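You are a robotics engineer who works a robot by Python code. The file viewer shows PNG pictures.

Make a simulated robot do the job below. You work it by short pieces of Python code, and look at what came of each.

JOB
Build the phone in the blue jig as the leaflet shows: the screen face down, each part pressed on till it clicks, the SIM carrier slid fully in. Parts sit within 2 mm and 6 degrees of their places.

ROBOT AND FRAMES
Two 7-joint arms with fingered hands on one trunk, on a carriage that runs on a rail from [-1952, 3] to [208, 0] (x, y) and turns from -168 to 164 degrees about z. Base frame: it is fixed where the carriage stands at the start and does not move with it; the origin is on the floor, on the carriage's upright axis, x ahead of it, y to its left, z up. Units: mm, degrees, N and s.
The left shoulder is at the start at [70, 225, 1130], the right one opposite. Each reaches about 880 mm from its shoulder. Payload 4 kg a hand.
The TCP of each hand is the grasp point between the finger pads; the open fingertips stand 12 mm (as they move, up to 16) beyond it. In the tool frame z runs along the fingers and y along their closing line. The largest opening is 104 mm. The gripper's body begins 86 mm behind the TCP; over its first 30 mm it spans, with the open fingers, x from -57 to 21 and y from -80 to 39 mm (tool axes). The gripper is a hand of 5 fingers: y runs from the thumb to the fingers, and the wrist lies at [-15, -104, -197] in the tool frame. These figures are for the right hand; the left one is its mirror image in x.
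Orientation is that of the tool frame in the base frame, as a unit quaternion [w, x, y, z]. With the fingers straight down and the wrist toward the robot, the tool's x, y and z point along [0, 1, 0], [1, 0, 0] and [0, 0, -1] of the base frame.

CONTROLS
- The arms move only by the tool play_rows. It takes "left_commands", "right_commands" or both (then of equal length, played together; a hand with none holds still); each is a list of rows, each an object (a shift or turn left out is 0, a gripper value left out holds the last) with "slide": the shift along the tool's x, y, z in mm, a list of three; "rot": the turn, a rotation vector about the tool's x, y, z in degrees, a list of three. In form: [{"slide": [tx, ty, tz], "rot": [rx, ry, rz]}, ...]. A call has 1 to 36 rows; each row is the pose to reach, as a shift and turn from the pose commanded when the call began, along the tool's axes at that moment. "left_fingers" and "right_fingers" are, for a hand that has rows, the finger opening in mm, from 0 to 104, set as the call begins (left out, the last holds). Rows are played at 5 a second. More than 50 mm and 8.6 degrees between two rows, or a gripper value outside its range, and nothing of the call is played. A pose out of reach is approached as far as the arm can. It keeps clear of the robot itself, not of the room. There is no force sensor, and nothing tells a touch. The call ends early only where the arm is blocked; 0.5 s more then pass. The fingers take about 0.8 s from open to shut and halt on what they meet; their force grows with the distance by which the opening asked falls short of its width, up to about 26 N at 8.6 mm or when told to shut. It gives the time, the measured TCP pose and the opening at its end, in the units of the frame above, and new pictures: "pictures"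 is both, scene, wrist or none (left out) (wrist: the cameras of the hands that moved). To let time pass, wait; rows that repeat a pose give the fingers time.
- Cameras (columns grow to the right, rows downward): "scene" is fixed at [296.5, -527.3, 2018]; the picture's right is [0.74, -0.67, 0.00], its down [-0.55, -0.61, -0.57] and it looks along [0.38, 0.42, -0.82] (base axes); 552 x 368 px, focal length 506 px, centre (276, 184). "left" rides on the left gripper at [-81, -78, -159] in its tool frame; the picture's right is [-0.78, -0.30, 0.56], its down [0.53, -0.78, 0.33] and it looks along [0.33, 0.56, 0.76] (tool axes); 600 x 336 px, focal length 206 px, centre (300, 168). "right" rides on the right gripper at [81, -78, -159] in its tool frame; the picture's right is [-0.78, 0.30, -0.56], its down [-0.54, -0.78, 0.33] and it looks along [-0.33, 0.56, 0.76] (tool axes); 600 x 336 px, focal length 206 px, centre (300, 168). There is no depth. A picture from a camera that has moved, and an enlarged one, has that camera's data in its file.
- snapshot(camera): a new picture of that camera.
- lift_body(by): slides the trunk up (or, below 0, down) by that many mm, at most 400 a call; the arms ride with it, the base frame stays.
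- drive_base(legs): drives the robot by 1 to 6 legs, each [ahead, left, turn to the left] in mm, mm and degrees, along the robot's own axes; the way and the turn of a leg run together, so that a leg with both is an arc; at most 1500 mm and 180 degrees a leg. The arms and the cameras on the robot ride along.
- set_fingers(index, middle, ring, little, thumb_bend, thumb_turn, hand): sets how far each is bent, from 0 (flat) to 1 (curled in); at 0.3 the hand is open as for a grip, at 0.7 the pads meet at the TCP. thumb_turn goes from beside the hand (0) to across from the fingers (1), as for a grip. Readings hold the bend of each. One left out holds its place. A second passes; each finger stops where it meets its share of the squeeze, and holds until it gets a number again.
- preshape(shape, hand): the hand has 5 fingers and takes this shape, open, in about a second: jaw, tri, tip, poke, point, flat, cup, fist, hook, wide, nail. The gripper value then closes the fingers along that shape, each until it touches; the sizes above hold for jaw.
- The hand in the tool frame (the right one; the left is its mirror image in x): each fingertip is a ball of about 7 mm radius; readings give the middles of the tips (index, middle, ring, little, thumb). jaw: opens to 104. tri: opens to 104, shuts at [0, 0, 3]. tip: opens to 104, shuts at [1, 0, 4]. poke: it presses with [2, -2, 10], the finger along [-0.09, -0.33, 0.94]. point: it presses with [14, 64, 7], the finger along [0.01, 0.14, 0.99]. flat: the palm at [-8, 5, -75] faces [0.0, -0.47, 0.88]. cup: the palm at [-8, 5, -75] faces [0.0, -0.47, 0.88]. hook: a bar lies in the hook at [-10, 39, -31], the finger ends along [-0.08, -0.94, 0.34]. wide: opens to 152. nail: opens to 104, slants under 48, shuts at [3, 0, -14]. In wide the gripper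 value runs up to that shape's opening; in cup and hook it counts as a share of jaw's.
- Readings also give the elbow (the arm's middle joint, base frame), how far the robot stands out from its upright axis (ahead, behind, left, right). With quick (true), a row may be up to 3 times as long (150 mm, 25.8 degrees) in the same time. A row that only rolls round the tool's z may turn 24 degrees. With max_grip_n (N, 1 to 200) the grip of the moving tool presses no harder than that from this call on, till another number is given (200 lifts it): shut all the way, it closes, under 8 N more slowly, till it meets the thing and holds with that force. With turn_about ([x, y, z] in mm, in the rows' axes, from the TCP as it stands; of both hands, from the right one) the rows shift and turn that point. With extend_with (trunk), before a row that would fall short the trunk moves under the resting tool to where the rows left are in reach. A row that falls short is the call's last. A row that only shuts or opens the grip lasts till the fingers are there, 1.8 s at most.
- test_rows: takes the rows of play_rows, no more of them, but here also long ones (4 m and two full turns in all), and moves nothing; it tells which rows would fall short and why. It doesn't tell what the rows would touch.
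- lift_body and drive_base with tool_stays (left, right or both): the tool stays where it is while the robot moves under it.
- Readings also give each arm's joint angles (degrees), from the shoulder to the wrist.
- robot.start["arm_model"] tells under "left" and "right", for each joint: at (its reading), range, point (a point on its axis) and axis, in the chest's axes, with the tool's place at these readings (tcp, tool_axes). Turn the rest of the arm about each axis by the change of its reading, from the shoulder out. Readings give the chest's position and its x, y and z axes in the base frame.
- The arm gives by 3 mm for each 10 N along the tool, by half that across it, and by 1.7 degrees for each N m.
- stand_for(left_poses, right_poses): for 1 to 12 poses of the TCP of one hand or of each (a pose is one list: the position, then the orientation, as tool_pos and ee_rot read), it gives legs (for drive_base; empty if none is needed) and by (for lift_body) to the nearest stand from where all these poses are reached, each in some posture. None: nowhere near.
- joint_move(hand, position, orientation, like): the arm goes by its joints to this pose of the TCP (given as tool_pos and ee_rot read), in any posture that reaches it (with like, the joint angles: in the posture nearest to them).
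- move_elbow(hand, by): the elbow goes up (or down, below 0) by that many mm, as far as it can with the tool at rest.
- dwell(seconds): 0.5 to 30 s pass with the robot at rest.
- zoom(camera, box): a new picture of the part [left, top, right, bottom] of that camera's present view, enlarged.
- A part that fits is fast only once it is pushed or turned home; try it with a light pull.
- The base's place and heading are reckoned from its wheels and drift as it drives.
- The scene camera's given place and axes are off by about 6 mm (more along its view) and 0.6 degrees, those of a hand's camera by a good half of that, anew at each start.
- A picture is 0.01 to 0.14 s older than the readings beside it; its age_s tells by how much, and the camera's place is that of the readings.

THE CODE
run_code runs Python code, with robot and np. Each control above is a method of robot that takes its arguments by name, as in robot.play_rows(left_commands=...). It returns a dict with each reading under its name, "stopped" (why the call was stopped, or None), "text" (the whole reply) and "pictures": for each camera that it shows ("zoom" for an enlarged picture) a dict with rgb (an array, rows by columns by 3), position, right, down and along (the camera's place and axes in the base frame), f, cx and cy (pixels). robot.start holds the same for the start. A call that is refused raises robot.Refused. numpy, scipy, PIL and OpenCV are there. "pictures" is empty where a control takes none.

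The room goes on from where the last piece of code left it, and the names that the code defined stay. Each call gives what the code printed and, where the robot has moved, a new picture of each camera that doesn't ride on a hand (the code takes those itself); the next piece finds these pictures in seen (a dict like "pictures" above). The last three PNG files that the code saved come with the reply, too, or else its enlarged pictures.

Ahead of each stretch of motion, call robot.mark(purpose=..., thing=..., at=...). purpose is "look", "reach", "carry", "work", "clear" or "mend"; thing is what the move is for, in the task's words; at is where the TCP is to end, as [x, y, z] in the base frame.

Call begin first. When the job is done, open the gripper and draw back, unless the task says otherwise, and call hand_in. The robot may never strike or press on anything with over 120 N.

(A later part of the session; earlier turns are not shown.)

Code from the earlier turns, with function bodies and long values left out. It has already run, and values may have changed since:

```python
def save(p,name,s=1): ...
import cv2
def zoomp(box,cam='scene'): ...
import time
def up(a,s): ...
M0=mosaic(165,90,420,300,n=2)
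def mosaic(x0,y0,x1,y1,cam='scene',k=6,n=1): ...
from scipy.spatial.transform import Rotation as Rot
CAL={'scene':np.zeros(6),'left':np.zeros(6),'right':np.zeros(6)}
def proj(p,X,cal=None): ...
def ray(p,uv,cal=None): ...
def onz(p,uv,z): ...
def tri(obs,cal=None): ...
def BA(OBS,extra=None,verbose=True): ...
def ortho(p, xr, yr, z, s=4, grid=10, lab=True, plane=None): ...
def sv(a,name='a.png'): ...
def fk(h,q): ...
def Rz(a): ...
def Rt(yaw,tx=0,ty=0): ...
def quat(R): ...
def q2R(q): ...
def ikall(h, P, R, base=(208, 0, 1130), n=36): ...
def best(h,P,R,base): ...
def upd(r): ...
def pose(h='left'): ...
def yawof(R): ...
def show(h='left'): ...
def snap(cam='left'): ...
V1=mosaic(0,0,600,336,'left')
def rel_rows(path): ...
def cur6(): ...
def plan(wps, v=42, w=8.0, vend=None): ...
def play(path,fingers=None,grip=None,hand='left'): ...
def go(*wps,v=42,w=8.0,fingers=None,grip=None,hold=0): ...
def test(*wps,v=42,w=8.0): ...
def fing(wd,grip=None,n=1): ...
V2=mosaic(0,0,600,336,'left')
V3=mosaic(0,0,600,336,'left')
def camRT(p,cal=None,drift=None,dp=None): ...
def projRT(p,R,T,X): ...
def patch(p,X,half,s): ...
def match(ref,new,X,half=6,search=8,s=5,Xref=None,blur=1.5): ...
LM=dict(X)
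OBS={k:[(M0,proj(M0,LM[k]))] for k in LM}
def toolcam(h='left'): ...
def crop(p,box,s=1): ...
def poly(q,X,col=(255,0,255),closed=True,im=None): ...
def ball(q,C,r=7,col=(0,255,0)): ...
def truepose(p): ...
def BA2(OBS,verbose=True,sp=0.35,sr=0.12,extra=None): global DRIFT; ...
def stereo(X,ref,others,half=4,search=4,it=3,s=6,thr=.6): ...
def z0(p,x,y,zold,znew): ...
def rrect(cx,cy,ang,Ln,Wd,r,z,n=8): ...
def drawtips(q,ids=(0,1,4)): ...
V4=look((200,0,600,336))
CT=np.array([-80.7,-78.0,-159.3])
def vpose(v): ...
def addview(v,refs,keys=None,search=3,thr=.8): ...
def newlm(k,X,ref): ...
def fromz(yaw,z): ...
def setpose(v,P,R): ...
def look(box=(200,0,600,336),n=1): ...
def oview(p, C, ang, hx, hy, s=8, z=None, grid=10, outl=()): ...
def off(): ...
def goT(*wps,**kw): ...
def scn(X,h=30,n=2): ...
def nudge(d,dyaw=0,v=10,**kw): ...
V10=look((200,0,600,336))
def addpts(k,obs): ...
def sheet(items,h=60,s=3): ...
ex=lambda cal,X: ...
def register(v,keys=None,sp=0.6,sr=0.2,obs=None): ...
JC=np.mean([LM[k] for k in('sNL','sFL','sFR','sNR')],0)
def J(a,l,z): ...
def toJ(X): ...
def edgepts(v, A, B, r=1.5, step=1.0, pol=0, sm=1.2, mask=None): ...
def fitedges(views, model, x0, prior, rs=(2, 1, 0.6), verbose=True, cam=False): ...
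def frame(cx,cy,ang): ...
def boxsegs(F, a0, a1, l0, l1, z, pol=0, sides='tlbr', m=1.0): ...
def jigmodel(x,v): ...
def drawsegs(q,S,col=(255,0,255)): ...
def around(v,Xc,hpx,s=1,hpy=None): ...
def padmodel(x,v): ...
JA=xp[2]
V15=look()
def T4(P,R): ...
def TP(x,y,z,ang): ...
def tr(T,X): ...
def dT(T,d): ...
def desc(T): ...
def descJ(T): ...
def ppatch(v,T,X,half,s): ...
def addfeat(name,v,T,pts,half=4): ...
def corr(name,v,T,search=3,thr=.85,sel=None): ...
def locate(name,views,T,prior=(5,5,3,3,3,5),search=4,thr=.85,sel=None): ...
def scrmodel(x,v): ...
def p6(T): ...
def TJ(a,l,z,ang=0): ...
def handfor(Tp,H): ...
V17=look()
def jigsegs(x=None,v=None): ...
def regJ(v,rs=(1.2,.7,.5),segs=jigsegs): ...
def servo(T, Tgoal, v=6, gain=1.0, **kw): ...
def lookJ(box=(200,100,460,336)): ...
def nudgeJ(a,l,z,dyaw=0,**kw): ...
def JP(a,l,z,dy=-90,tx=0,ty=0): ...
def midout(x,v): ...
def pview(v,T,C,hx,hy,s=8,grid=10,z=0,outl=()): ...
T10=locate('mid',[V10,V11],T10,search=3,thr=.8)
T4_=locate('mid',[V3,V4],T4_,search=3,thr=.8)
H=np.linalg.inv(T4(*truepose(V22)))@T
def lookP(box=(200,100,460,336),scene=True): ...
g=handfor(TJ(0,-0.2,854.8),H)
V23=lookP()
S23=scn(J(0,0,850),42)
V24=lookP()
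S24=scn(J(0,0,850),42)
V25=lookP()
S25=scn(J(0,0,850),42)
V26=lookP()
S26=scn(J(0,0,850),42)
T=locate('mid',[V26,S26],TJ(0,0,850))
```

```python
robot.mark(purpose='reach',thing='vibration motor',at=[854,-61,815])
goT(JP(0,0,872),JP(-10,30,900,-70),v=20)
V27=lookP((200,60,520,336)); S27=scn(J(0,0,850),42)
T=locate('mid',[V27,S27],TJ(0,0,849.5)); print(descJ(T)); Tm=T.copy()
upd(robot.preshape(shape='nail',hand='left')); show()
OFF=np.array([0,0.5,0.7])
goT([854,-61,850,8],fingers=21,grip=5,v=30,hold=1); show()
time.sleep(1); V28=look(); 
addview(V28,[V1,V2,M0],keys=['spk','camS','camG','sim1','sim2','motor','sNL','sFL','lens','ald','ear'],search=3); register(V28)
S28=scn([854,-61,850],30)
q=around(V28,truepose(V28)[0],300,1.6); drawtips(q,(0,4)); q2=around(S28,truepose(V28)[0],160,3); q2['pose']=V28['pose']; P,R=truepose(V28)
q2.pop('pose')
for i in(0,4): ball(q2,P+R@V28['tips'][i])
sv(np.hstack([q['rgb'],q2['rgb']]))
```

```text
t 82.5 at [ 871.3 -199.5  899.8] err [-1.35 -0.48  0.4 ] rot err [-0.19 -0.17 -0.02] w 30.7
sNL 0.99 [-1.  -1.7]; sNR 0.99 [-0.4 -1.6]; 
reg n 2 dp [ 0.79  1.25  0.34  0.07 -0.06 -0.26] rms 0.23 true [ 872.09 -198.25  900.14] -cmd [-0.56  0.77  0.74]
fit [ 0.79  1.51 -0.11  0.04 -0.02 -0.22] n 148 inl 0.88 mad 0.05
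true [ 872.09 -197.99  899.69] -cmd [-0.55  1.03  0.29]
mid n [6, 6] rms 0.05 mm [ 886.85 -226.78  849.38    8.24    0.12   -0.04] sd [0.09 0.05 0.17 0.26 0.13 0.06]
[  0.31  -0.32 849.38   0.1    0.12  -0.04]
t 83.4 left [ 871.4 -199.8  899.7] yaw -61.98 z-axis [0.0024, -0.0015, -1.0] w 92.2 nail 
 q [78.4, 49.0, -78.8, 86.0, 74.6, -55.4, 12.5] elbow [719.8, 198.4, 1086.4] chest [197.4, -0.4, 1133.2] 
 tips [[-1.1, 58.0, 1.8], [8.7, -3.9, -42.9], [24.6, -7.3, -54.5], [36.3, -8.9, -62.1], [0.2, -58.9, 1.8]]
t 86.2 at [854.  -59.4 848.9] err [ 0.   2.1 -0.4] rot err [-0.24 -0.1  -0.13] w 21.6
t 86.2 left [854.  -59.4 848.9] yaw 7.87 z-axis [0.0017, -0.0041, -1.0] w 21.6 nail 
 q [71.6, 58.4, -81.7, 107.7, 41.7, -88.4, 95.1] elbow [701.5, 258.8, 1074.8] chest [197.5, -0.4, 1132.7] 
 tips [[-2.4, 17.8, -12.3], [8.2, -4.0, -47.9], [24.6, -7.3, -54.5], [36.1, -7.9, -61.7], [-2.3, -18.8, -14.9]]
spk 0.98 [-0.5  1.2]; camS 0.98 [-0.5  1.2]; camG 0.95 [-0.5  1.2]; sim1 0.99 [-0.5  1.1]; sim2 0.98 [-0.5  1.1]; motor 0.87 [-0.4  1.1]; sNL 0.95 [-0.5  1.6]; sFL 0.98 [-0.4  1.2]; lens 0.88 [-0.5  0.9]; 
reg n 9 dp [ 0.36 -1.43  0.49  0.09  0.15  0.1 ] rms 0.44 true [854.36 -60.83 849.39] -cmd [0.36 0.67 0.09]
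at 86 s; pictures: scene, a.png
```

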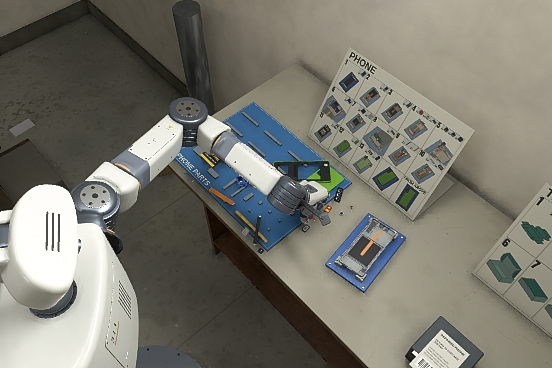

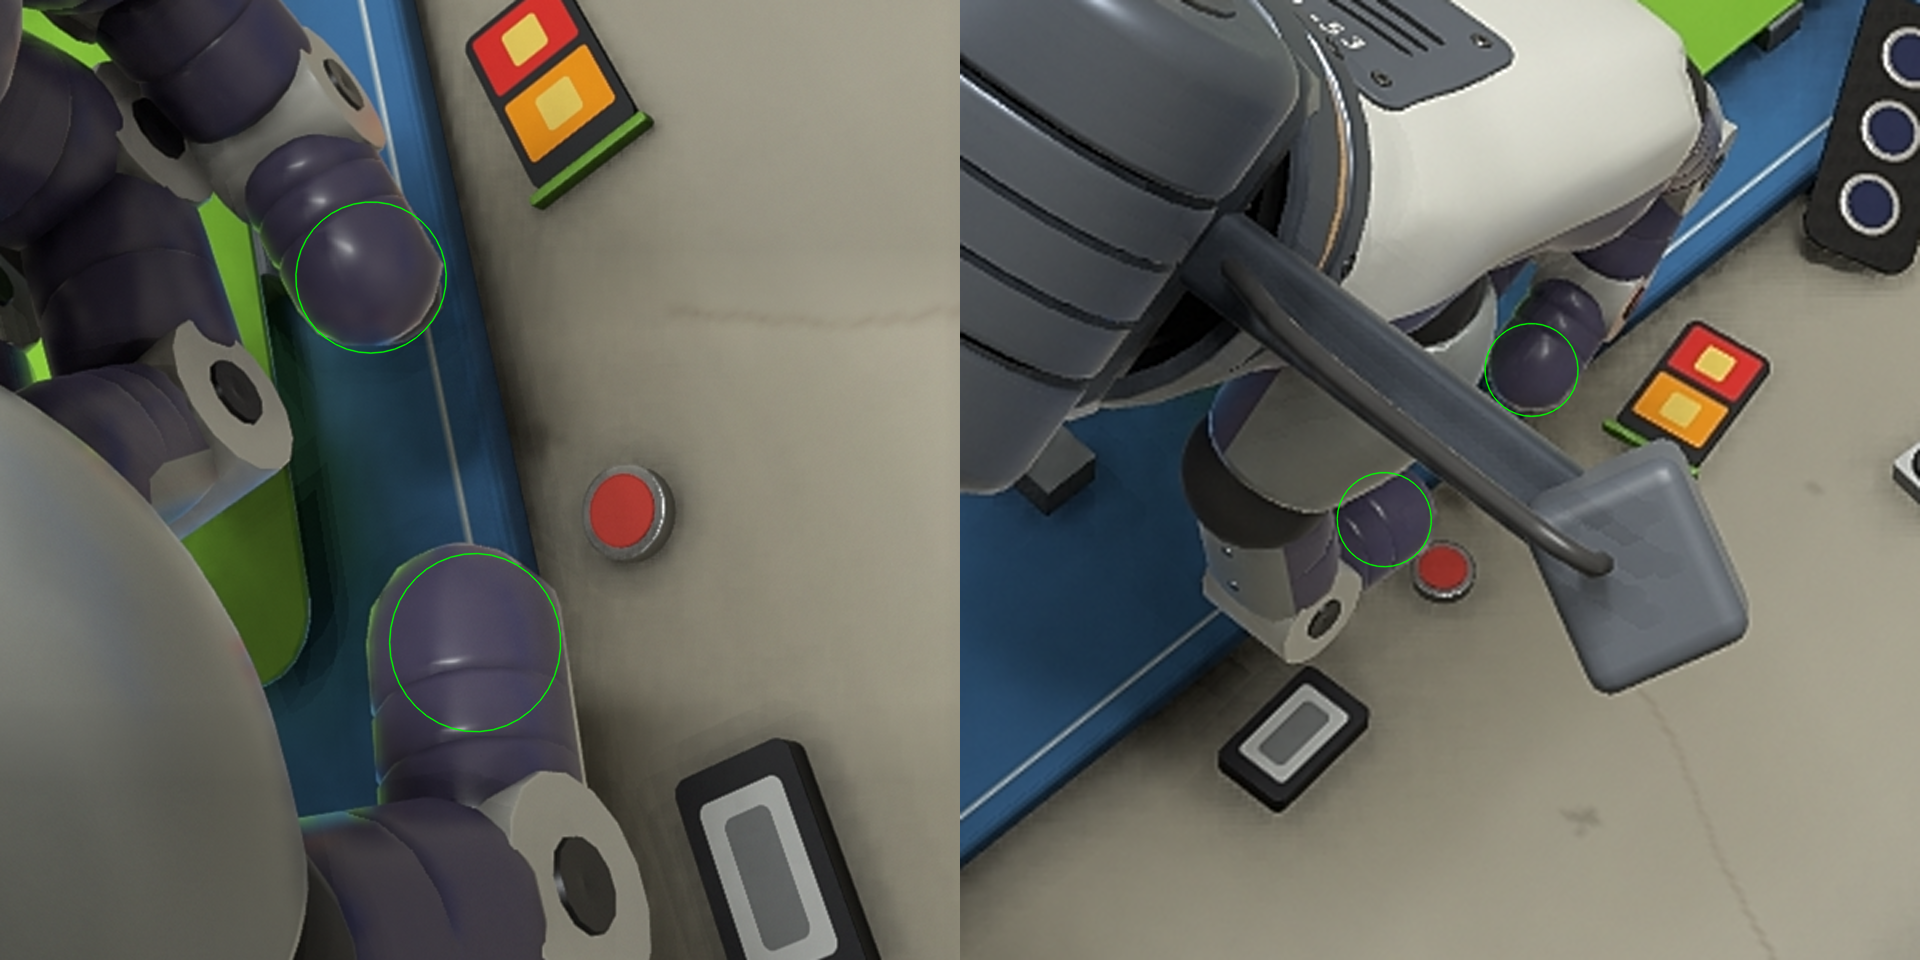

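```python
pr=snap('right'); print(proj(pr,J(0,0,850)),proj(pr,np.array([854,-61,850.])))
q=around(V28,truepose(V28)[0],450,1.0); 
a1=crop(V3,(1880,1620,2080,1800),4)['rgb']; a2=crop(V15,(680,1530,880,1710),4)['rgb']
sv(np.hstack([a1,a2])); save(pr,'b.png',2)
```

```text
[-70.21 -34.31] [-415.23 -110.39]
at 86 s; pictures: a.png, b.png
```

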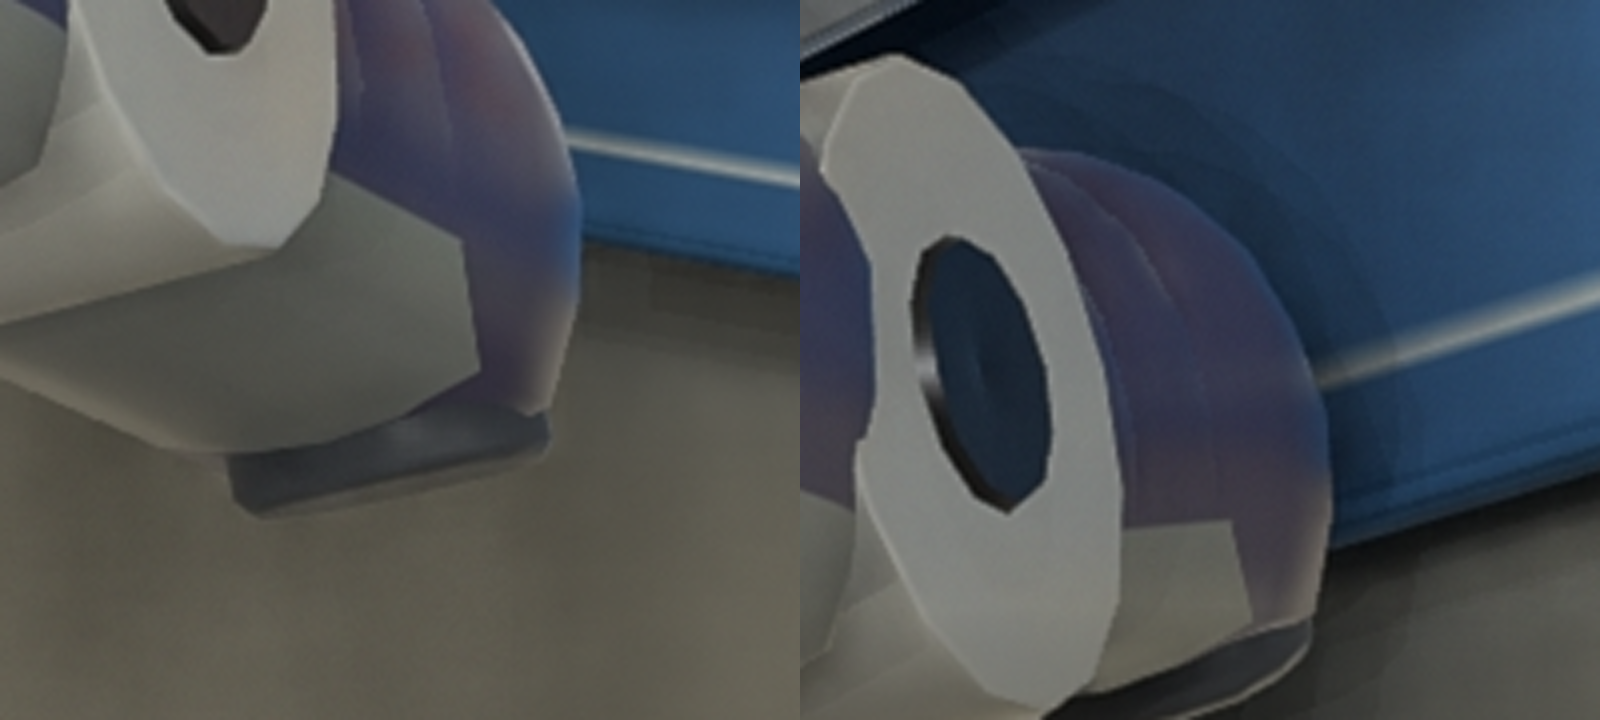

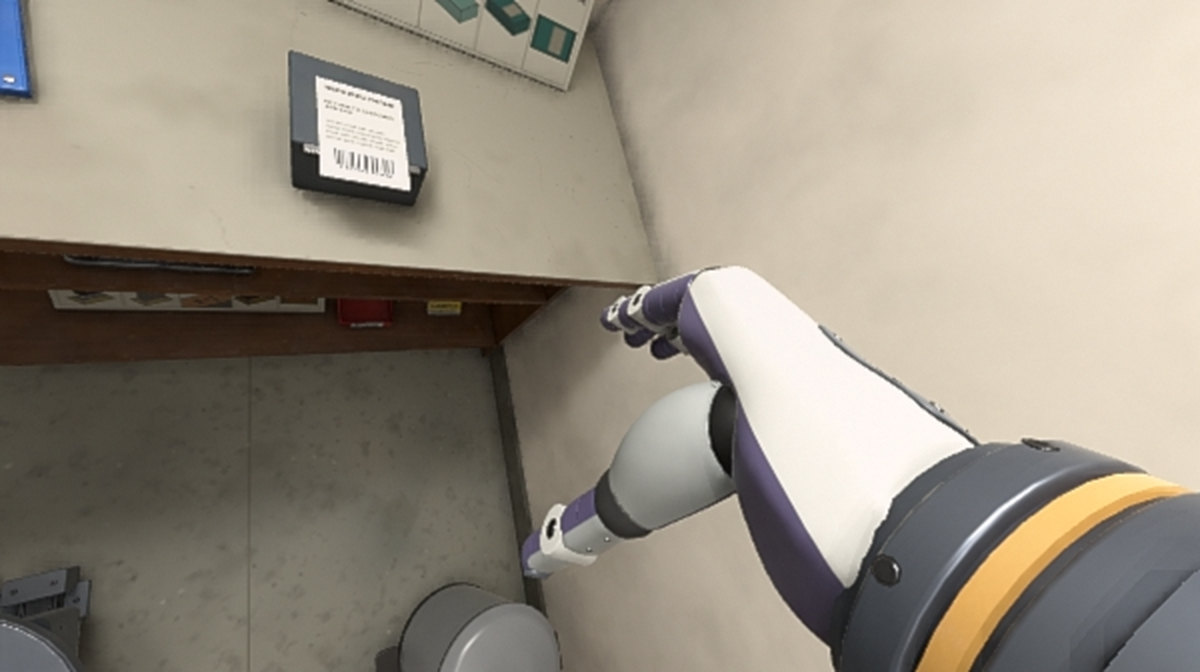

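```python
print([onz(V1,(2*u,2*v),820).round() for u,v in((1268,280),(1450,292))],[onz(V1,(2*u,2*v),870).round() for u,v in((1255,213),(1465,215),(1545,37),(1325,65))])
CTr=CT*[-1,1,1]; CRr=np.array([[-0.7763,-0.5347,-0.3335],[0.2958,-0.7765,0.5563],[-0.5565,0.3333,0.761]]); u,s,vt=np.linalg.svd(CRr); CRr=u@vt
handpts=np.array([[0,0,0],[0,60,5],[0,-60,5],[-45,55,-20],[0,60,-60],[-40,50,-70],[0,-60,-60],[-15,-30,-110],[-15,-104,-197],[81,-78,-159]])
res=[]
for Cp in ([790,-430,930],[770,-420,940],[750,-400,930],[800,-440,950]):
  for px in ((110,120),(160,120),(200,80),(300,70),(400,80),(110,200)):
    dc=np.array([(px[0]-300)/206,(px[1]-168)/206,1]); dc/=np.linalg.norm(dc); dw=J(0,0,852)-Cp; dw/=np.linalg.norm(dw)
    Ra=Rot.align_vectors([dw],[dc])[0]
    for roll in range(0,360,20):
        Rc=(Rot.from_rotvec(dw*np.radians(roll))*Ra).as_matrix(); Rtl=Rc@CRr.T; P=np.array(Cp)-Rtl@CTr
        W=P+handpts@Rtl.T; Wj=np.array([toJ(w) for w in W])
        if W[:8,2].min()<885 or W[8,2]<900 or Wj[:,1].max()>-150: continue
        d,sol=ikall('right',P,Rtl,(198,-36.2,1130),12); sol=[x for x in sol if x[1][5]>0]
        if sol:
            b=max(sol,key=lambda x:x[0]); res.append((round(b[0]),Cp,px,roll,P.round(),Rtl[:,2].round(2),W[8].round(),round(W[:8,2].min()),round(Wj[:,1].max()),Rtl))
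res.sort(key=lambda x:-x[0])
for r in res[:14]: print(r[:-1])
```

```text
[array([ 855., -473.,  820.]), array([ 748., -473.,  820.])] [array([ 865., -491.,  870.]), array([ 751., -490.,  870.]), array([ 751., -613.,  870.]), array([ 866., -614.,  870.])]
at 86 s; pictures: none, as the robot has not moved
```

```python
res=[]; cnt=[0,0,0]
for Cp in ([760,-440,950],[730,-420,940],[700,-400,930],[760,-480,980],[700,-330,930],[720,-470,960]):
  for px in ((70,100),(130,100),(200,60),(300,60),(400,60),(70,220)):
    dc=np.array([(px[0]-300)/206,(px[1]-168)/206,1]); dc/=np.linalg.norm(dc); dw=J(0,0,852)-Cp; dw/=np.linalg.norm(dw)
    Ra=Rot.align_vectors([dw],[dc])[0]
    for roll in range(0,360,20):
        Rc=(Rot.from_rotvec(dw*np.radians(roll))*Ra).as_matrix(); Rtl=Rc@CRr.T; P=np.array(Cp)-Rtl@CTr
        W=P+handpts@Rtl.T; Wj=np.array([toJ(w) for w in W]); cnt[0]+=1
        clr=np.hypot(np.maximum(abs(Wj[:,0])-75,0),Wj[:,1]).min()
        if W[:8,2].min()<860 or clr<130: continue
        cnt[1]+=1
        d,sol=ikall('right',P,Rtl,(198,-36.2,1130),12); sol=[x for x in sol if x[1][5]>0]
        if sol:
            b=max(sol,key=lambda x:x[0]); res.append((round(b[0]),round(d),Cp,px,roll,P.round(),Rtl[:,2].round(2),W[8].round(),round(W[:8,2].min()),round(clr),Rtl))
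res.sort(key=lambda x:-x[0]); print(cnt,len(res))
for r in res[:25]: print(r[:-1])
```

```text
[648, 37, 0] 7
(35, 602, [700, -330, 930], (70, 100), 300, array([ 881., -401.,  921.]), array([ 0.82, -0.08, -0.57]), array([ 662., -426.,  956.]), 871, 145)
(33, 588, [720, -470, 960], (70, 100), 200, array([ 658., -288.,  928.]), array([0.22, 0.97, 0.11]), array([ 629., -494., 1009.]), 864, 148)
(30, 627, [700, -330, 930], (70, 220), 0, array([ 888., -379.,  925.]), array([ 0.89,  0.21, -0.41]), array([ 672., -430.,  910.]), 868, 145)
(26, 650, [700, -400, 930], (70, 100), 320, array([ 892., -409.,  962.]), array([ 0.9 ,  0.12, -0.41]), array([ 688., -499.,  967.]), 912, 152)
(22, 654, [700, -400, 930], (70, 100), 340, array([ 892., -430.,  913.]), array([ 0.81,  0.15, -0.57]), array([ 683., -504.,  945.]), 862, 190)
(20, 633, [760, -480, 980], (70, 100), 220, array([ 674., -309.,  944.]), array([0.1 , 0.99, 0.05]), array([ 676., -512., 1036.]), 885, 137)
(14, 659, [700, -400, 930], (130, 100), 300, array([ 895., -402.,  927.]), array([ 0.81,  0.15, -0.57]), array([ 698., -499.,  968.]), 880, 146)
at 86 s; pictures: none, as the robot has not moved
```

```python
res=[]
for Cp in ([750,-455,955],[770,-465,960],[780,-480,970],[740,-440,945]):
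  for px in ((70,100),(100,80),(90,130),(60,160),(130,70)):
    dc=np.array([(px[0]-300)/206,(px[1]-168)/206,1]); dc/=np.linalg.norm(dc); dw=J(0,0,852)-Cp; dw/=np.linalg.norm(dw)
    Ra=Rot.align_vectors([dw],[dc])[0]
    for roll in range(180,260,8):
        Rc=(Rot.from_rotvec(dw*np.radians(roll))*Ra).as_matrix(); Rtl=Rc@CRr.T; P=np.array(Cp)-Rtl@CTr
        W=P+handpts@Rtl.T; Wj=np.array([toJ(w) for w in W]); clr=np.hypot(np.maximum(abs(Wj[:,0])-75,0),Wj[:,1]).min()
        if W[:8,2].min()<855 or clr<115: continue
        d,sol=ikall('right',P,Rtl,(198,-36.2,1130),12); sol=[x for x in sol if x[1][5]>0]
        if sol:
            b=max(sol,key=lambda x:x[0]); pp=dict(f=206,cx=300,cy=168)
            uv=projRT(pp,Rc,np.array(Cp),np.array([J(80,35,850),J(80,-60,850),J(-80,-37,850),J(-80,37,850),[854,-61,820],[960,-102,820]])).round().astype(int).tolist()
            res.append((round(b[0]),round(d),Cp,px,roll,P.round(),Rtl[:,2].round(2),round(W[:8,2].min()),round(clr),uv,b[1].round(),Rtl))
res.sort(key=lambda x:-x[0])
for i,r in enumerate(res[:16]): print(i,r[:-1])
```

```text
0 (34, 608, [750, -455, 955], (130, 70), 180, array([ 695., -269.,  940.]), array([0.22, 0.94, 0.25]), 869, 115, [[75, 65], [-46, -31], [200, 69], [217, 110], [199, 119], [123, 83]], array([ 74.,  16., -85.,  53., -33.,  81., -82.]))
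1 (32, 611, [750, -455, 955], (100, 80), 196, array([ 686., -272.,  935.]), array([0.2 , 0.96, 0.19]), 867, 120, [[37, 77], [-114, -25], [176, 77], [198, 118], [179, 128], [93, 94]], array([  88.,   13., -115.,   52.,   -8.,   80.,  -91.]))
2 (31, 614, [750, -455, 955], (70, 100), 212, array([ 681., -274.,  934.]), array([0.2 , 0.97, 0.12]), 871, 118, [[0, 103], [-193, 6], [152, 89], [180, 129], [161, 141], [64, 115]], array([  89.,   12., -115.,   50.,  -10.,   84.,  -84.]))
3 (26, 635, [770, -465, 960], (130, 70), 188, array([ 697., -286.,  936.]), array([0.12, 0.97, 0.22]), 865, 120, [[66, 58], [-45, -45], [206, 78], [214, 115], [189, 120], [111, 78]], array([  85.,    8., -112.,   40.,  -10.,   89.,  -98.]))
4 (23, 637, [770, -465, 960], (100, 80), 204, array([ 689., -289.,  935.]), array([0.1 , 0.98, 0.17]), 868, 122, [[27, 72], [-117, -36], [183, 83], [195, 121], [169, 128], [80, 90]], array([  85.,    8., -112.,   38.,  -13.,   92.,  -93.]))
5 (21, 638, [770, -465, 960], (70, 100), 212, array([ 681., -297.,  919.]), array([0.06, 1.  , 0.07]), 857, 129, [[-15, 92], [-184, -21], [161, 102], [175, 140], [146, 147], [47, 110]], array([  86.,    7., -112.,   38.,  -19.,   94.,  -93.]))
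6 (18, 640, [770, -465, 960], (70, 100), 220, array([ 686., -290.,  939.]), array([0.12, 0.99, 0.11]), 877, 118, [[-12, 101], [-202, 0], [159, 93], [178, 130], [151, 140], [50, 113]], array([  86.,    6., -112.,   36.,  -15.,   97.,  -85.]))
7 (17, 649, [780, -480, 970], (90, 130), 212, array([ 693., -314.,  918.]), array([ 0.08,  1.  , -0.02]), 861, 124, [[11, 128], [-109, 45], [173, 127], [182, 159], [152, 169], [61, 140]], array([  86.,    4., -111.,   29.,  -23.,   98.,  -91.]))
8 (15, 654, [780, -480, 970], (130, 70), 188, array([ 691., -312.,  926.]), array([-0.01,  0.99,  0.16]), 857, 140, [[63, 49], [-20, -55], [205, 88], [205, 122], [175, 122], [102, 72]], array([  82.,    3., -108.,   24.,  -18.,  100., -107.]))
9 (15, 652, [780, -480, 970], (130, 70), 196, array([ 697., -306.,  944.]), array([0.07, 0.98, 0.21]), 875, 129, [[63, 57], [-36, -42], [205, 80], [210, 114], [182, 118], [104, 75]], array([  83.,    4., -109.,   26.,  -14.,  100.,  -99.]))
10 (14, 652, [780, -480, 970], (130, 70), 204, array([ 705., -300.,  963.]), array([0.15, 0.96, 0.24]), 893, 117, [[65, 64], [-47, -25], [204, 71], [214, 105], [187, 112], [107, 79]], array([  84.,    3., -110.,   26.,   -9.,  101.,  -90.]))
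11 (12, 655, [780, -480, 970], (100, 80), 204, array([ 685., -315.,  927.]), array([-0.01,  0.99,  0.11]), 861, 141, [[22, 63], [-91, -47], [183, 93], [187, 127], [156, 131], [70, 84]], array([  83.,    2., -109.,   22.,  -21.,  103., -102.]))
12 (10, 655, [780, -480, 970], (100, 80), 212, array([ 691., -309.,  946.]), array([0.07, 0.99, 0.16]), 880, 129, [[23, 71], [-108, -31], [183, 84], [191, 119], [162, 125], [72, 88]], array([  84.,    2., -109.,   23.,  -16.,  105.,  -94.]))
13 (10, 654, [780, -480, 970], (60, 160), 228, array([ 689., -313.,  927.]), array([ 0.11,  0.99, -0.08]), 875, 117, [[-29, 174], [-203, 107], [149, 140], [167, 172], [137, 187], [30, 176]], array([  86.,    0., -110.,   24.,  -26.,  105.,  -81.]))
14 (9, 656, [780, -480, 970], (70, 100), 220, array([ 683., -315.,  934.]), array([0.03, 1.  , 0.07]), 873, 134, [[-19, 93], [-176, -12], [161, 101], [171, 136], [139, 144], [38, 109]], array([  88.,   -2., -138.,   21.,    6.,  106.,  -99.]))
15 (8, 656, [780, -480, 970], (100, 80), 220, array([ 698., -303.,  965.]), array([0.14, 0.97, 0.2 ]), 900, 117, [[26, 79], [-118, -11], [181, 75], [194, 110], [167, 119], [75, 91]], array([  84.,    1., -109.,   22.,  -12.,  107.,  -85.]))
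at 86 s; pictures: none, as the robot has not moved
```

```python
lp=np.vstack([handpts*[-1,1,1],[[15,-60,-150],[-40,-90,-180]]]); LP=[]
for a,l,yw in((-62,-29,8),(-68,0,8),(-68,0,-82),(70,25,8),(57,-60,8),(0,0,-82),(0,0,40),(-68,18,40)):
    LP.append(J(a,l,858)+lp@Rt(yw).T)
LP.append(np.array([680,-36,830])+lp@Rt(8).T); LP=np.vstack(LP)
rng=np.random.default_rng(0); res=[]; tgt=np.array([J(80,35,850),J(57,-60,850),J(-80,-37,850),J(-80,37,850),[854,-61,820]]); pp=dict(f=206,cx=300,cy=168); t0=time.time()
while time.time()-t0<40:
    Cp=rng.uniform([680,-560,925],[800,-420,1000]); px=rng.uniform([80,40],[420,200]); roll=rng.uniform(0,360)
    dc=np.array([(px[0]-300)/206,(px[1]-168)/206,1]); dc/=np.linalg.norm(dc); dw=J(0,0,852)-Cp; dist=np.linalg.norm(dw); dw/=dist
    Rc=(Rot.from_rotvec(dw*np.radians(roll))*Rot.align_vectors([dw],[dc])[0]).as_matrix(); Rtl=Rc@CRr.T; P=Cp-Rtl@CTr; W=P+handpts@Rtl.T
    zmin=np.where((W[:,0]>710)&(W[:,1]<-450),915,np.where(W[:,0]>620,858,0))
    if (W[:,2]<zmin).any(): continue
    clr=np.linalg.norm(W[:,None]-LP[None],axis=2).min()
    if clr<105: continue
    uv=projRT(pp,Rc,Cp,tgt)
    if uv.min()<12 or uv[:,0].max()>588 or not ((uv[:,0]<255)&(uv[:,1]<260)|(uv[:,1]<120)).all(): continue
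    d,sol=ikall('right',P,Rtl,(198,-36.2,1130),12); sol=[x for x in sol if x[1][5]>0]
    if not sol: continue
    b=max(sol,key=lambda x:x[0])
    if b[0]<12: continue
    cj=toJ(Cp); res.append((round(dist),round(np.degrees(np.arctan2(-cj[1],-cj[0]))),round(b[0]),Cp.round(),P.round(),Rtl[:,2].round(2),round(clr),uv.round().astype(int).tolist(),b[1].round(),Rtl))
res.sort(key=lambda x:x[0]-2*x[1])
for i,r in enumerate(res[:10]): print(i,r[:-1])
```

```text
0 (391, 49, 31, array([ 683., -543.,  957.]), array([ 635., -357.,  926.]), array([0.24, 0.95, 0.2 ]), 122, [[84, 98], [34, 52], [166, 107], [186, 134], [182, 139]], array([ 73.,  29., -83.,  60., -37.,  84., -87.]))
1 (391, 49, 43, array([ 687., -532.,  992.]), array([ 655., -351.,  926.]), array([0.23, 0.97, 0.12]), 111, [[135, 98], [113, 51], [207, 112], [215, 142], [206, 150]], array([ 75.,  31., -85.,  66., -40.,  72., -95.]))
2 (396, 50, 30, array([ 687., -546.,  972.]), array([ 631., -361.,  953.]), array([0.19, 0.94, 0.27]), 125, [[85, 66], [37, 13], [171, 77], [190, 107], [184, 114]], array([  90.,   26., -117.,   57.,   -5.,   84., -103.]))
3 (396, 50, 29, array([ 689., -543.,  984.]), array([ 632., -364.,  936.]), array([0.19, 0.98, 0.11]), 122, [[71, 98], [27, 47], [161, 106], [178, 135], [170, 143]], array([  92.,   26., -118.,   60.,  -12.,   80., -101.]))
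4 (397, 50, 31, array([ 685., -551.,  961.]), array([ 650., -359.,  964.]), array([0.3 , 0.88, 0.37]), 110, [[126, 73], [82, 31], [198, 78], [217, 104], [213, 109]], array([ 73.,  29., -83.,  58., -26.,  84., -85.]))
5 (404, 53, 31, array([ 701., -560.,  984.]), array([ 659., -370.,  968.]), array([0.25, 0.92, 0.3 ]), 105, [[137, 76], [106, 34], [212, 86], [224, 112], [215, 118]], array([  89.,   24., -116.,   52.,   -2.,   83., -102.]))
6 (396, 49, 46, array([ 682., -539.,  984.]), array([ 664., -349.,  943.]), array([0.23, 0.93, 0.3 ]), 109, [[188, 75], [173, 32], [247, 95], [252, 124], [244, 130]], array([  71.,   30.,  -83.,   64.,  -29.,   69., -106.]))
7 (398, 50, 34, array([ 684., -557.,  945.]), array([ 657., -364.,  938.]), array([0.34, 0.89, 0.31]), 105, [[132, 104], [92, 70], [199, 109], [219, 130], [215, 132]], array([ 71.,  28., -82.,  57., -30.,  81., -85.]))
8 (395, 48, 45, array([ 683., -533.,  995.]), array([ 657., -350.,  930.]), array([0.18, 0.97, 0.19]), 117, [[168, 78], [157, 33], [232, 101], [235, 131], [225, 138]], array([  73.,   31.,  -84.,   64.,  -36.,   70., -107.]))
9 (400, 50, 35, array([ 684., -554.,  960.]), array([ 658., -361.,  962.]), array([0.3 , 0.86, 0.4 ]), 109, [[156, 70], [121, 30], [221, 80], [236, 105], [232, 109]], array([ 72.,  29., -82.,  58., -25.,  80., -91.]))
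at 86 s; pictures: none, as the robot has not moved
```

```python
Pg,Rg=res[0][4],res[0][-1]
Pr0,Rr0=pose('right'); rv=Rot.from_matrix(Rr0.T@Rg).as_rotvec(); ang=np.degrees(np.linalg.norm(rv)); n=int(ang/8)+2; print(ang,n)
rows=[]
for i in range(1,n+1):
    s=i/n; Pi=Pr0+(Pg-Pr0)*np.array([s,s,s**1.6]); rows.append({'slide':(Rr0.T@(Pi-Pr0)).round(2).tolist(),'rot':np.degrees(rv*s).round(2).tolist()})
t=robot.test_rows(right_commands=rows); print(t['text'])
if 'every row is in reach' in t['text']:
    robot.mark(purpose='look',thing='small parts in the pinch, from the side',at=Pg.tolist())
    upd(robot.play_rows(right_commands=rows)); show('right')
    time.sleep(1); R1=mosaic(0,0,300,200,'right'); sv(R1['rgb'])
```

```text
120.38917144965333 17
every row is in reach
right fingertips at the last pose, as now bent (base frame): [[637.0, -342.0, 870.0], [620.0, -337.0, 872.0], [603.0, -338.0, 874.0], [584.0, -353.0, 874.0], [642.0, -369.0, 984.0]]
t 90.2 right [ 634.5 -357.1  926.2] yaw 112.56 z-axis [0.2379, 0.9498, 0.2033] w 103.7 jaw 
 q [64.3, 26.9, -64.7, 59.8, -50.9, 89.3, -81.4] elbow [270.3, -505.0, 1004.6] chest [197.8, -0.1, 1130.5] 
 tips [[6.2, 57.5, 3.1], [-10.8, 58.5, 3.5], [-27.7, 59.1, 0.2], [-42.5, 56.6, -18.8], [-0.2, -59.3, 2.0]]
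at 90 s; pictures: scene, a.png
```

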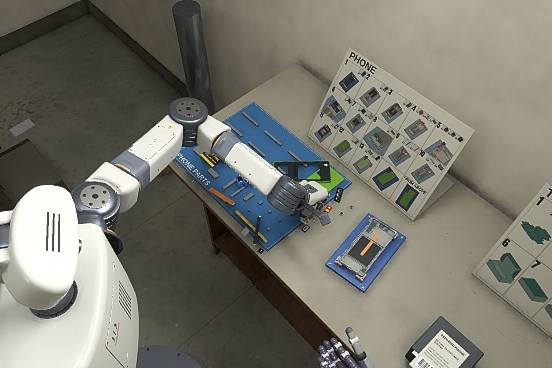

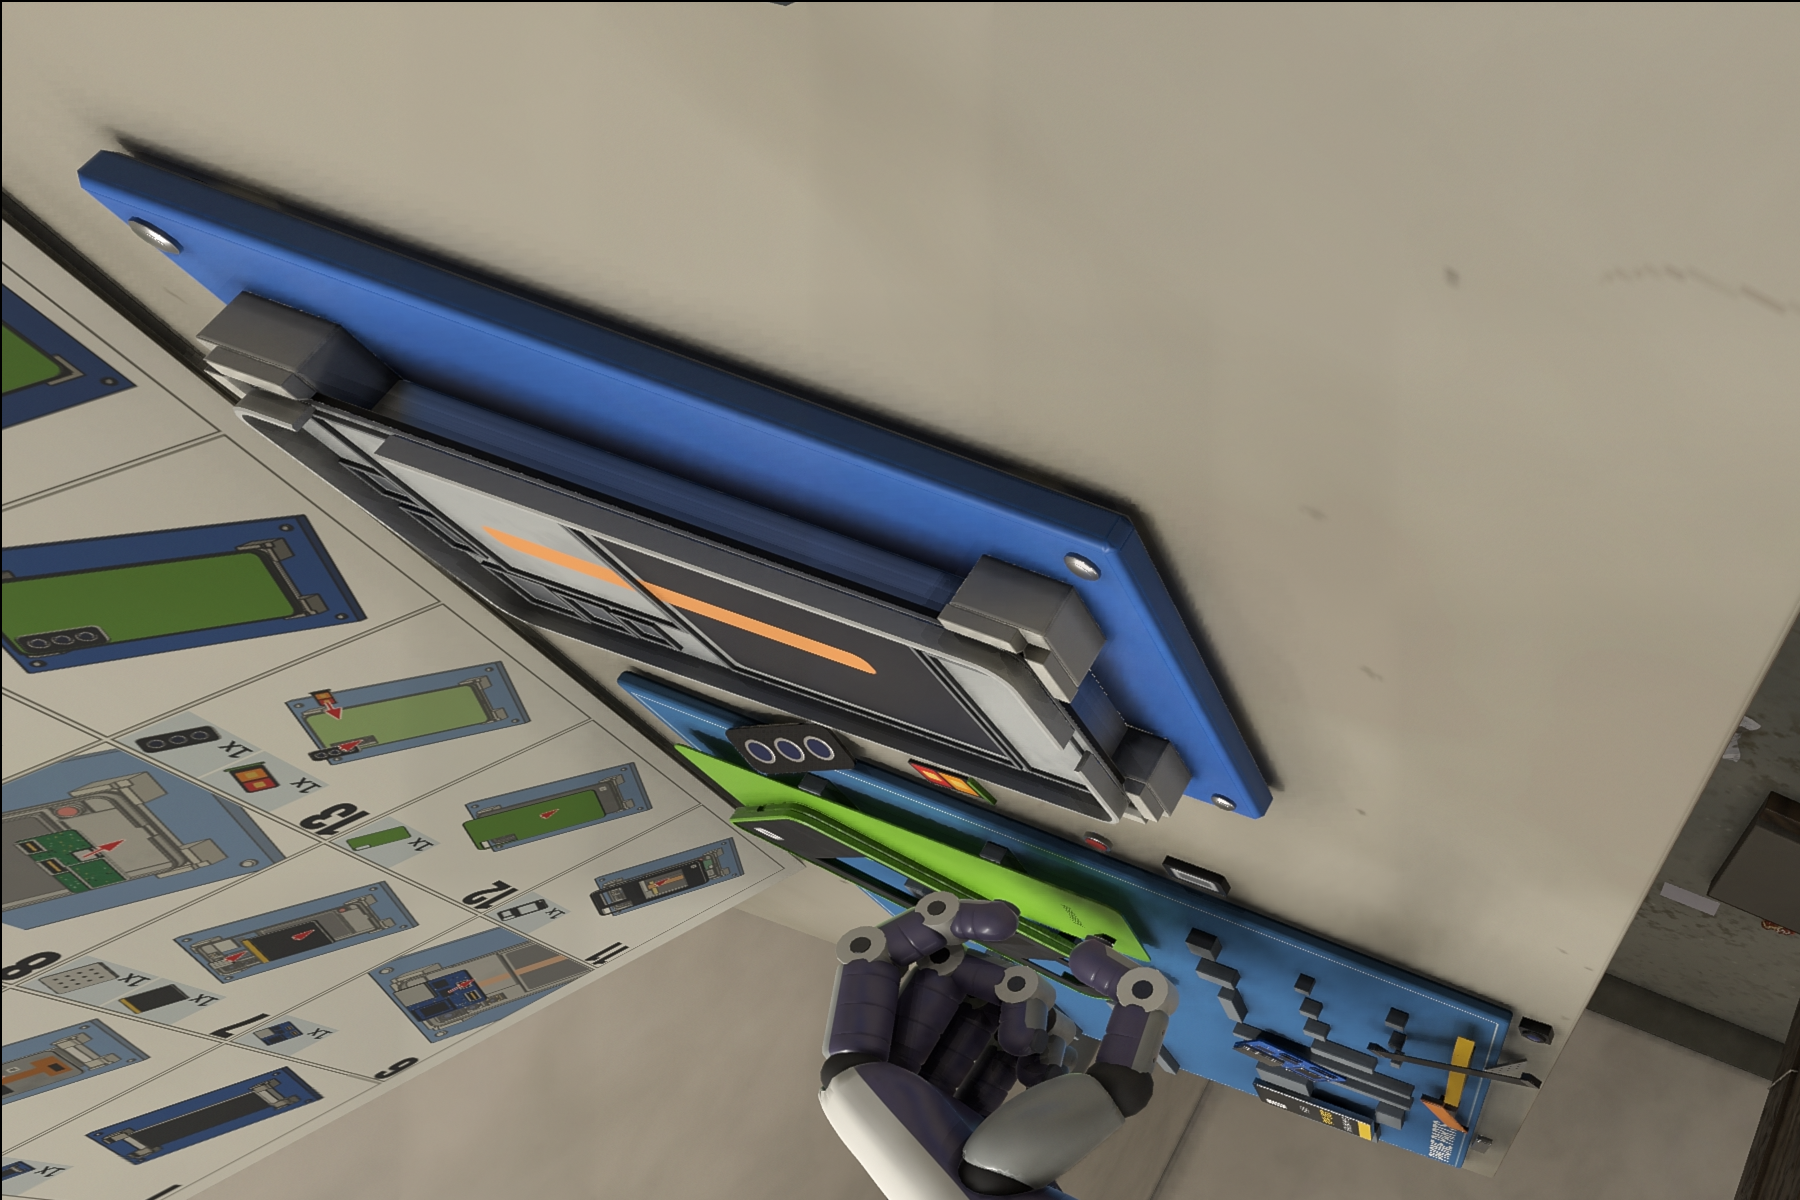

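```python
def upright(v,X,half=25,s=16,hy=None):
    # virtual upright camera from the same place, looking at X; s px per mm at X
    R,T=camRT(v); X=np.array(X,float); a=X-T; D=np.linalg.norm(a); a/=D; r=np.cross(a,[0,0,1.]); r/=np.linalg.norm(r); d=np.cross(a,r); hy=hy or half
    Wd,Hh=int(2*half*s),int(2*hy*s); uu,vv=np.meshgrid((np.arange(Wd)+.5-Wd/2)/s,(np.arange(Hh)+.5-Hh/2)/s)
    uv=projRT(v,R,T,X+uu[...,None]*r+vv[...,None]*d).astype(np.float32)
    return dict(rgb=cv2.remap(v['rgb'],uv[...,0],uv[...,1],cv2.INTER_CUBIC).copy(),cam='virt',position=T,_R=np.array([r,d,a]).T,f=s*D,cx=Wd/2,cy=Hh/2)
CAL['virt']=np.zeros(6)
R1['pose']=(np.array(R1['position']),np.eye(3))
obs=[(LM['sFR'],(156,236)),(LM['sNR'],(1083,567)),(LM['sNL'],(1224,802)),(LM['motor'],(1097,843)),(LM['spk'],(1197,879)),(LM['lens'],(789,749)),(LM['qr'],(768,833)),(LM['matNR'],(1498,1023)),(LM['bqr'],(1277,1103)),(LM['sim1'],(932,774))]
register(R1,obs=obs,sp=2,sr=.4)
def rsegs(x=None,v=None):
    F=frame(JC[0],JC[1],JA); S=[]
    for sa in(1,-1): S+=boxsegs(F,*sorted([sa*66.9,sa*81.9]),-42.45,-38.65,849.9,1,'r',m=.6)
    for sl in(1,-1): S+=boxsegs(F,-86.9,-83.1,*sorted([sl*22.45,sl*37.45]),849.9,1,'b',m=.6)
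    return S
q=upright(R1,J(0,0,848),100,8,35); drawsegs(q,jigsegs()); poly(q,tr(Tm,rrect(0,0,0,163,74,7,5.7))); poly(q,tr(Tm,rrect(15,0,0,90,8,3,0)))
P,R=truepose(V28); q2=upright(R1,P+[0,0,12],45,17,22)
for i in(0,4): ball(q2,P+R@V28['tips'][i])
sv(q['rgb']); sv(q2['rgb'],'b.png')
```

```text
reg n 10 dp [ 0.38  1.63 -1.45  0.1  -0.22  0.01] rms 1.58 true [ 683.68 -540.57  956.65] -cmd [-170.32 -479.07  107.35]
at 90 s; pictures: a.png, b.png
```

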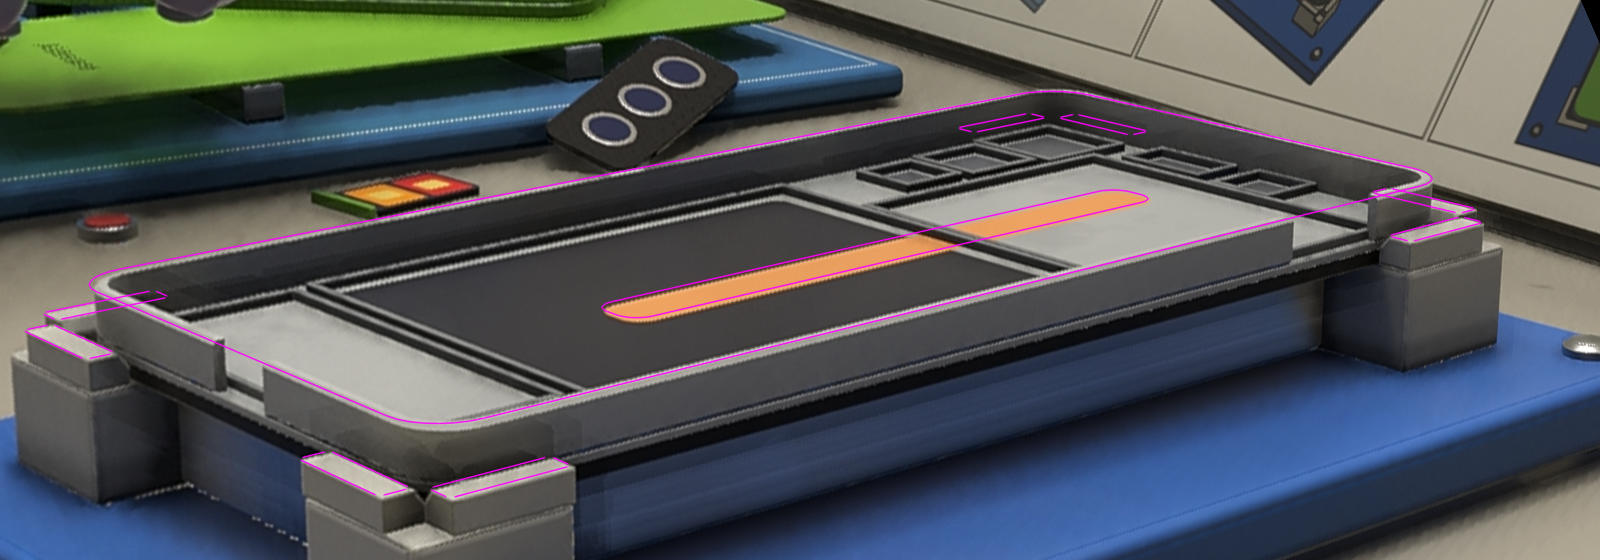

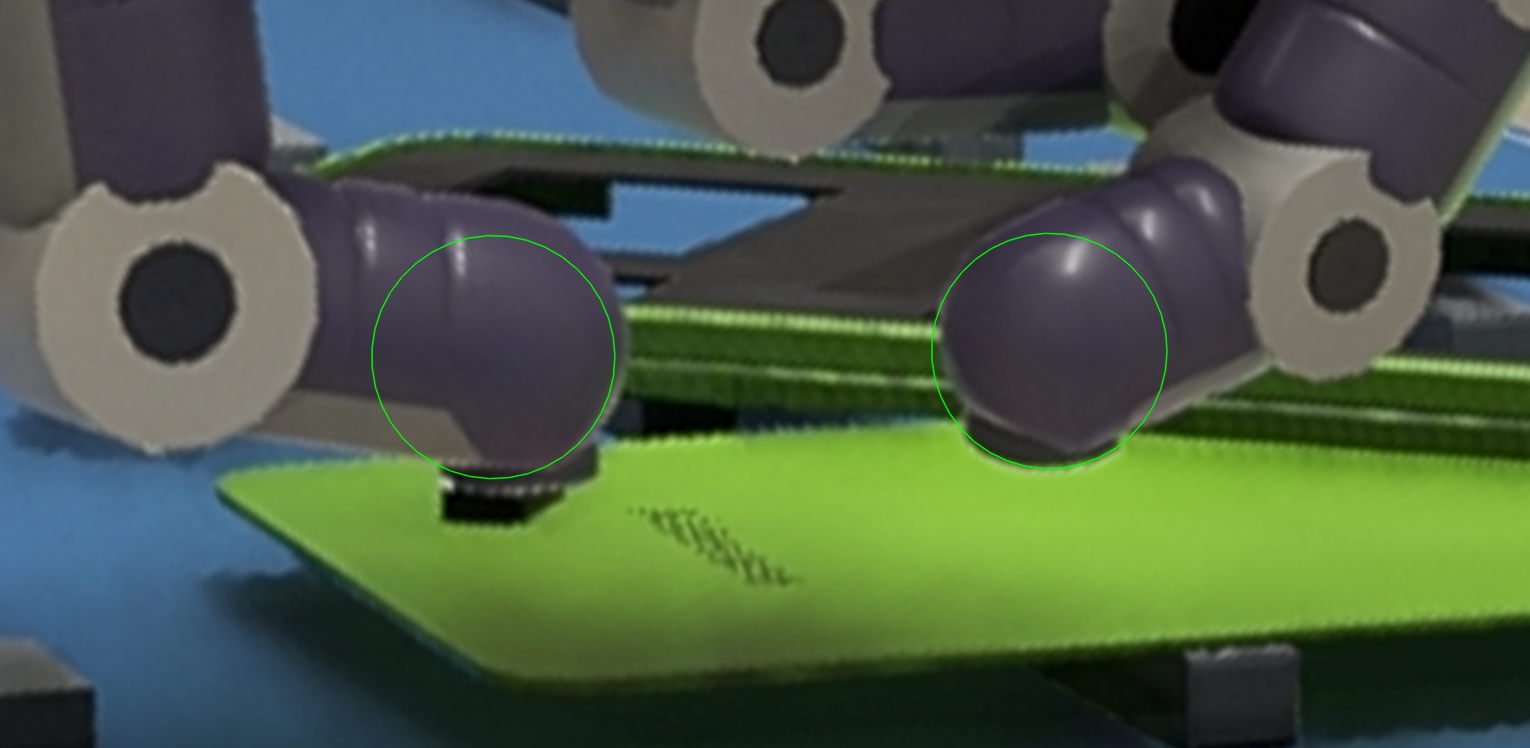

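```python
print(stereo(LM['motor'],V28,[V1,V2,S28],half=4.5),stereo(LM['spk'],V28,[V1,V2,S28],half=5))
sv(np.hstack([pview(v,TT,(60,12),22,25,16,5,z=1.0) for v,TT in((V4,T4_),(V10,T10))]))
sv(np.hstack([pview(v,TT,(-64,-22),17,16,16,5,z=1.0) for v,TT in((V26,Tm),(V10,T10),(V27,Tm))]),'b.png')
```

```text
[856.11 -61.8  823.13] err 0.03 [0.59, 0.57, 0.92]
[818.12 -67.78 824.08] err 0.58 [0.98, 0.98, 0.99]
[856.11 -61.8  823.13] [818.12 -67.78 824.08]
at 90 s; pictures: a.png, b.png
```

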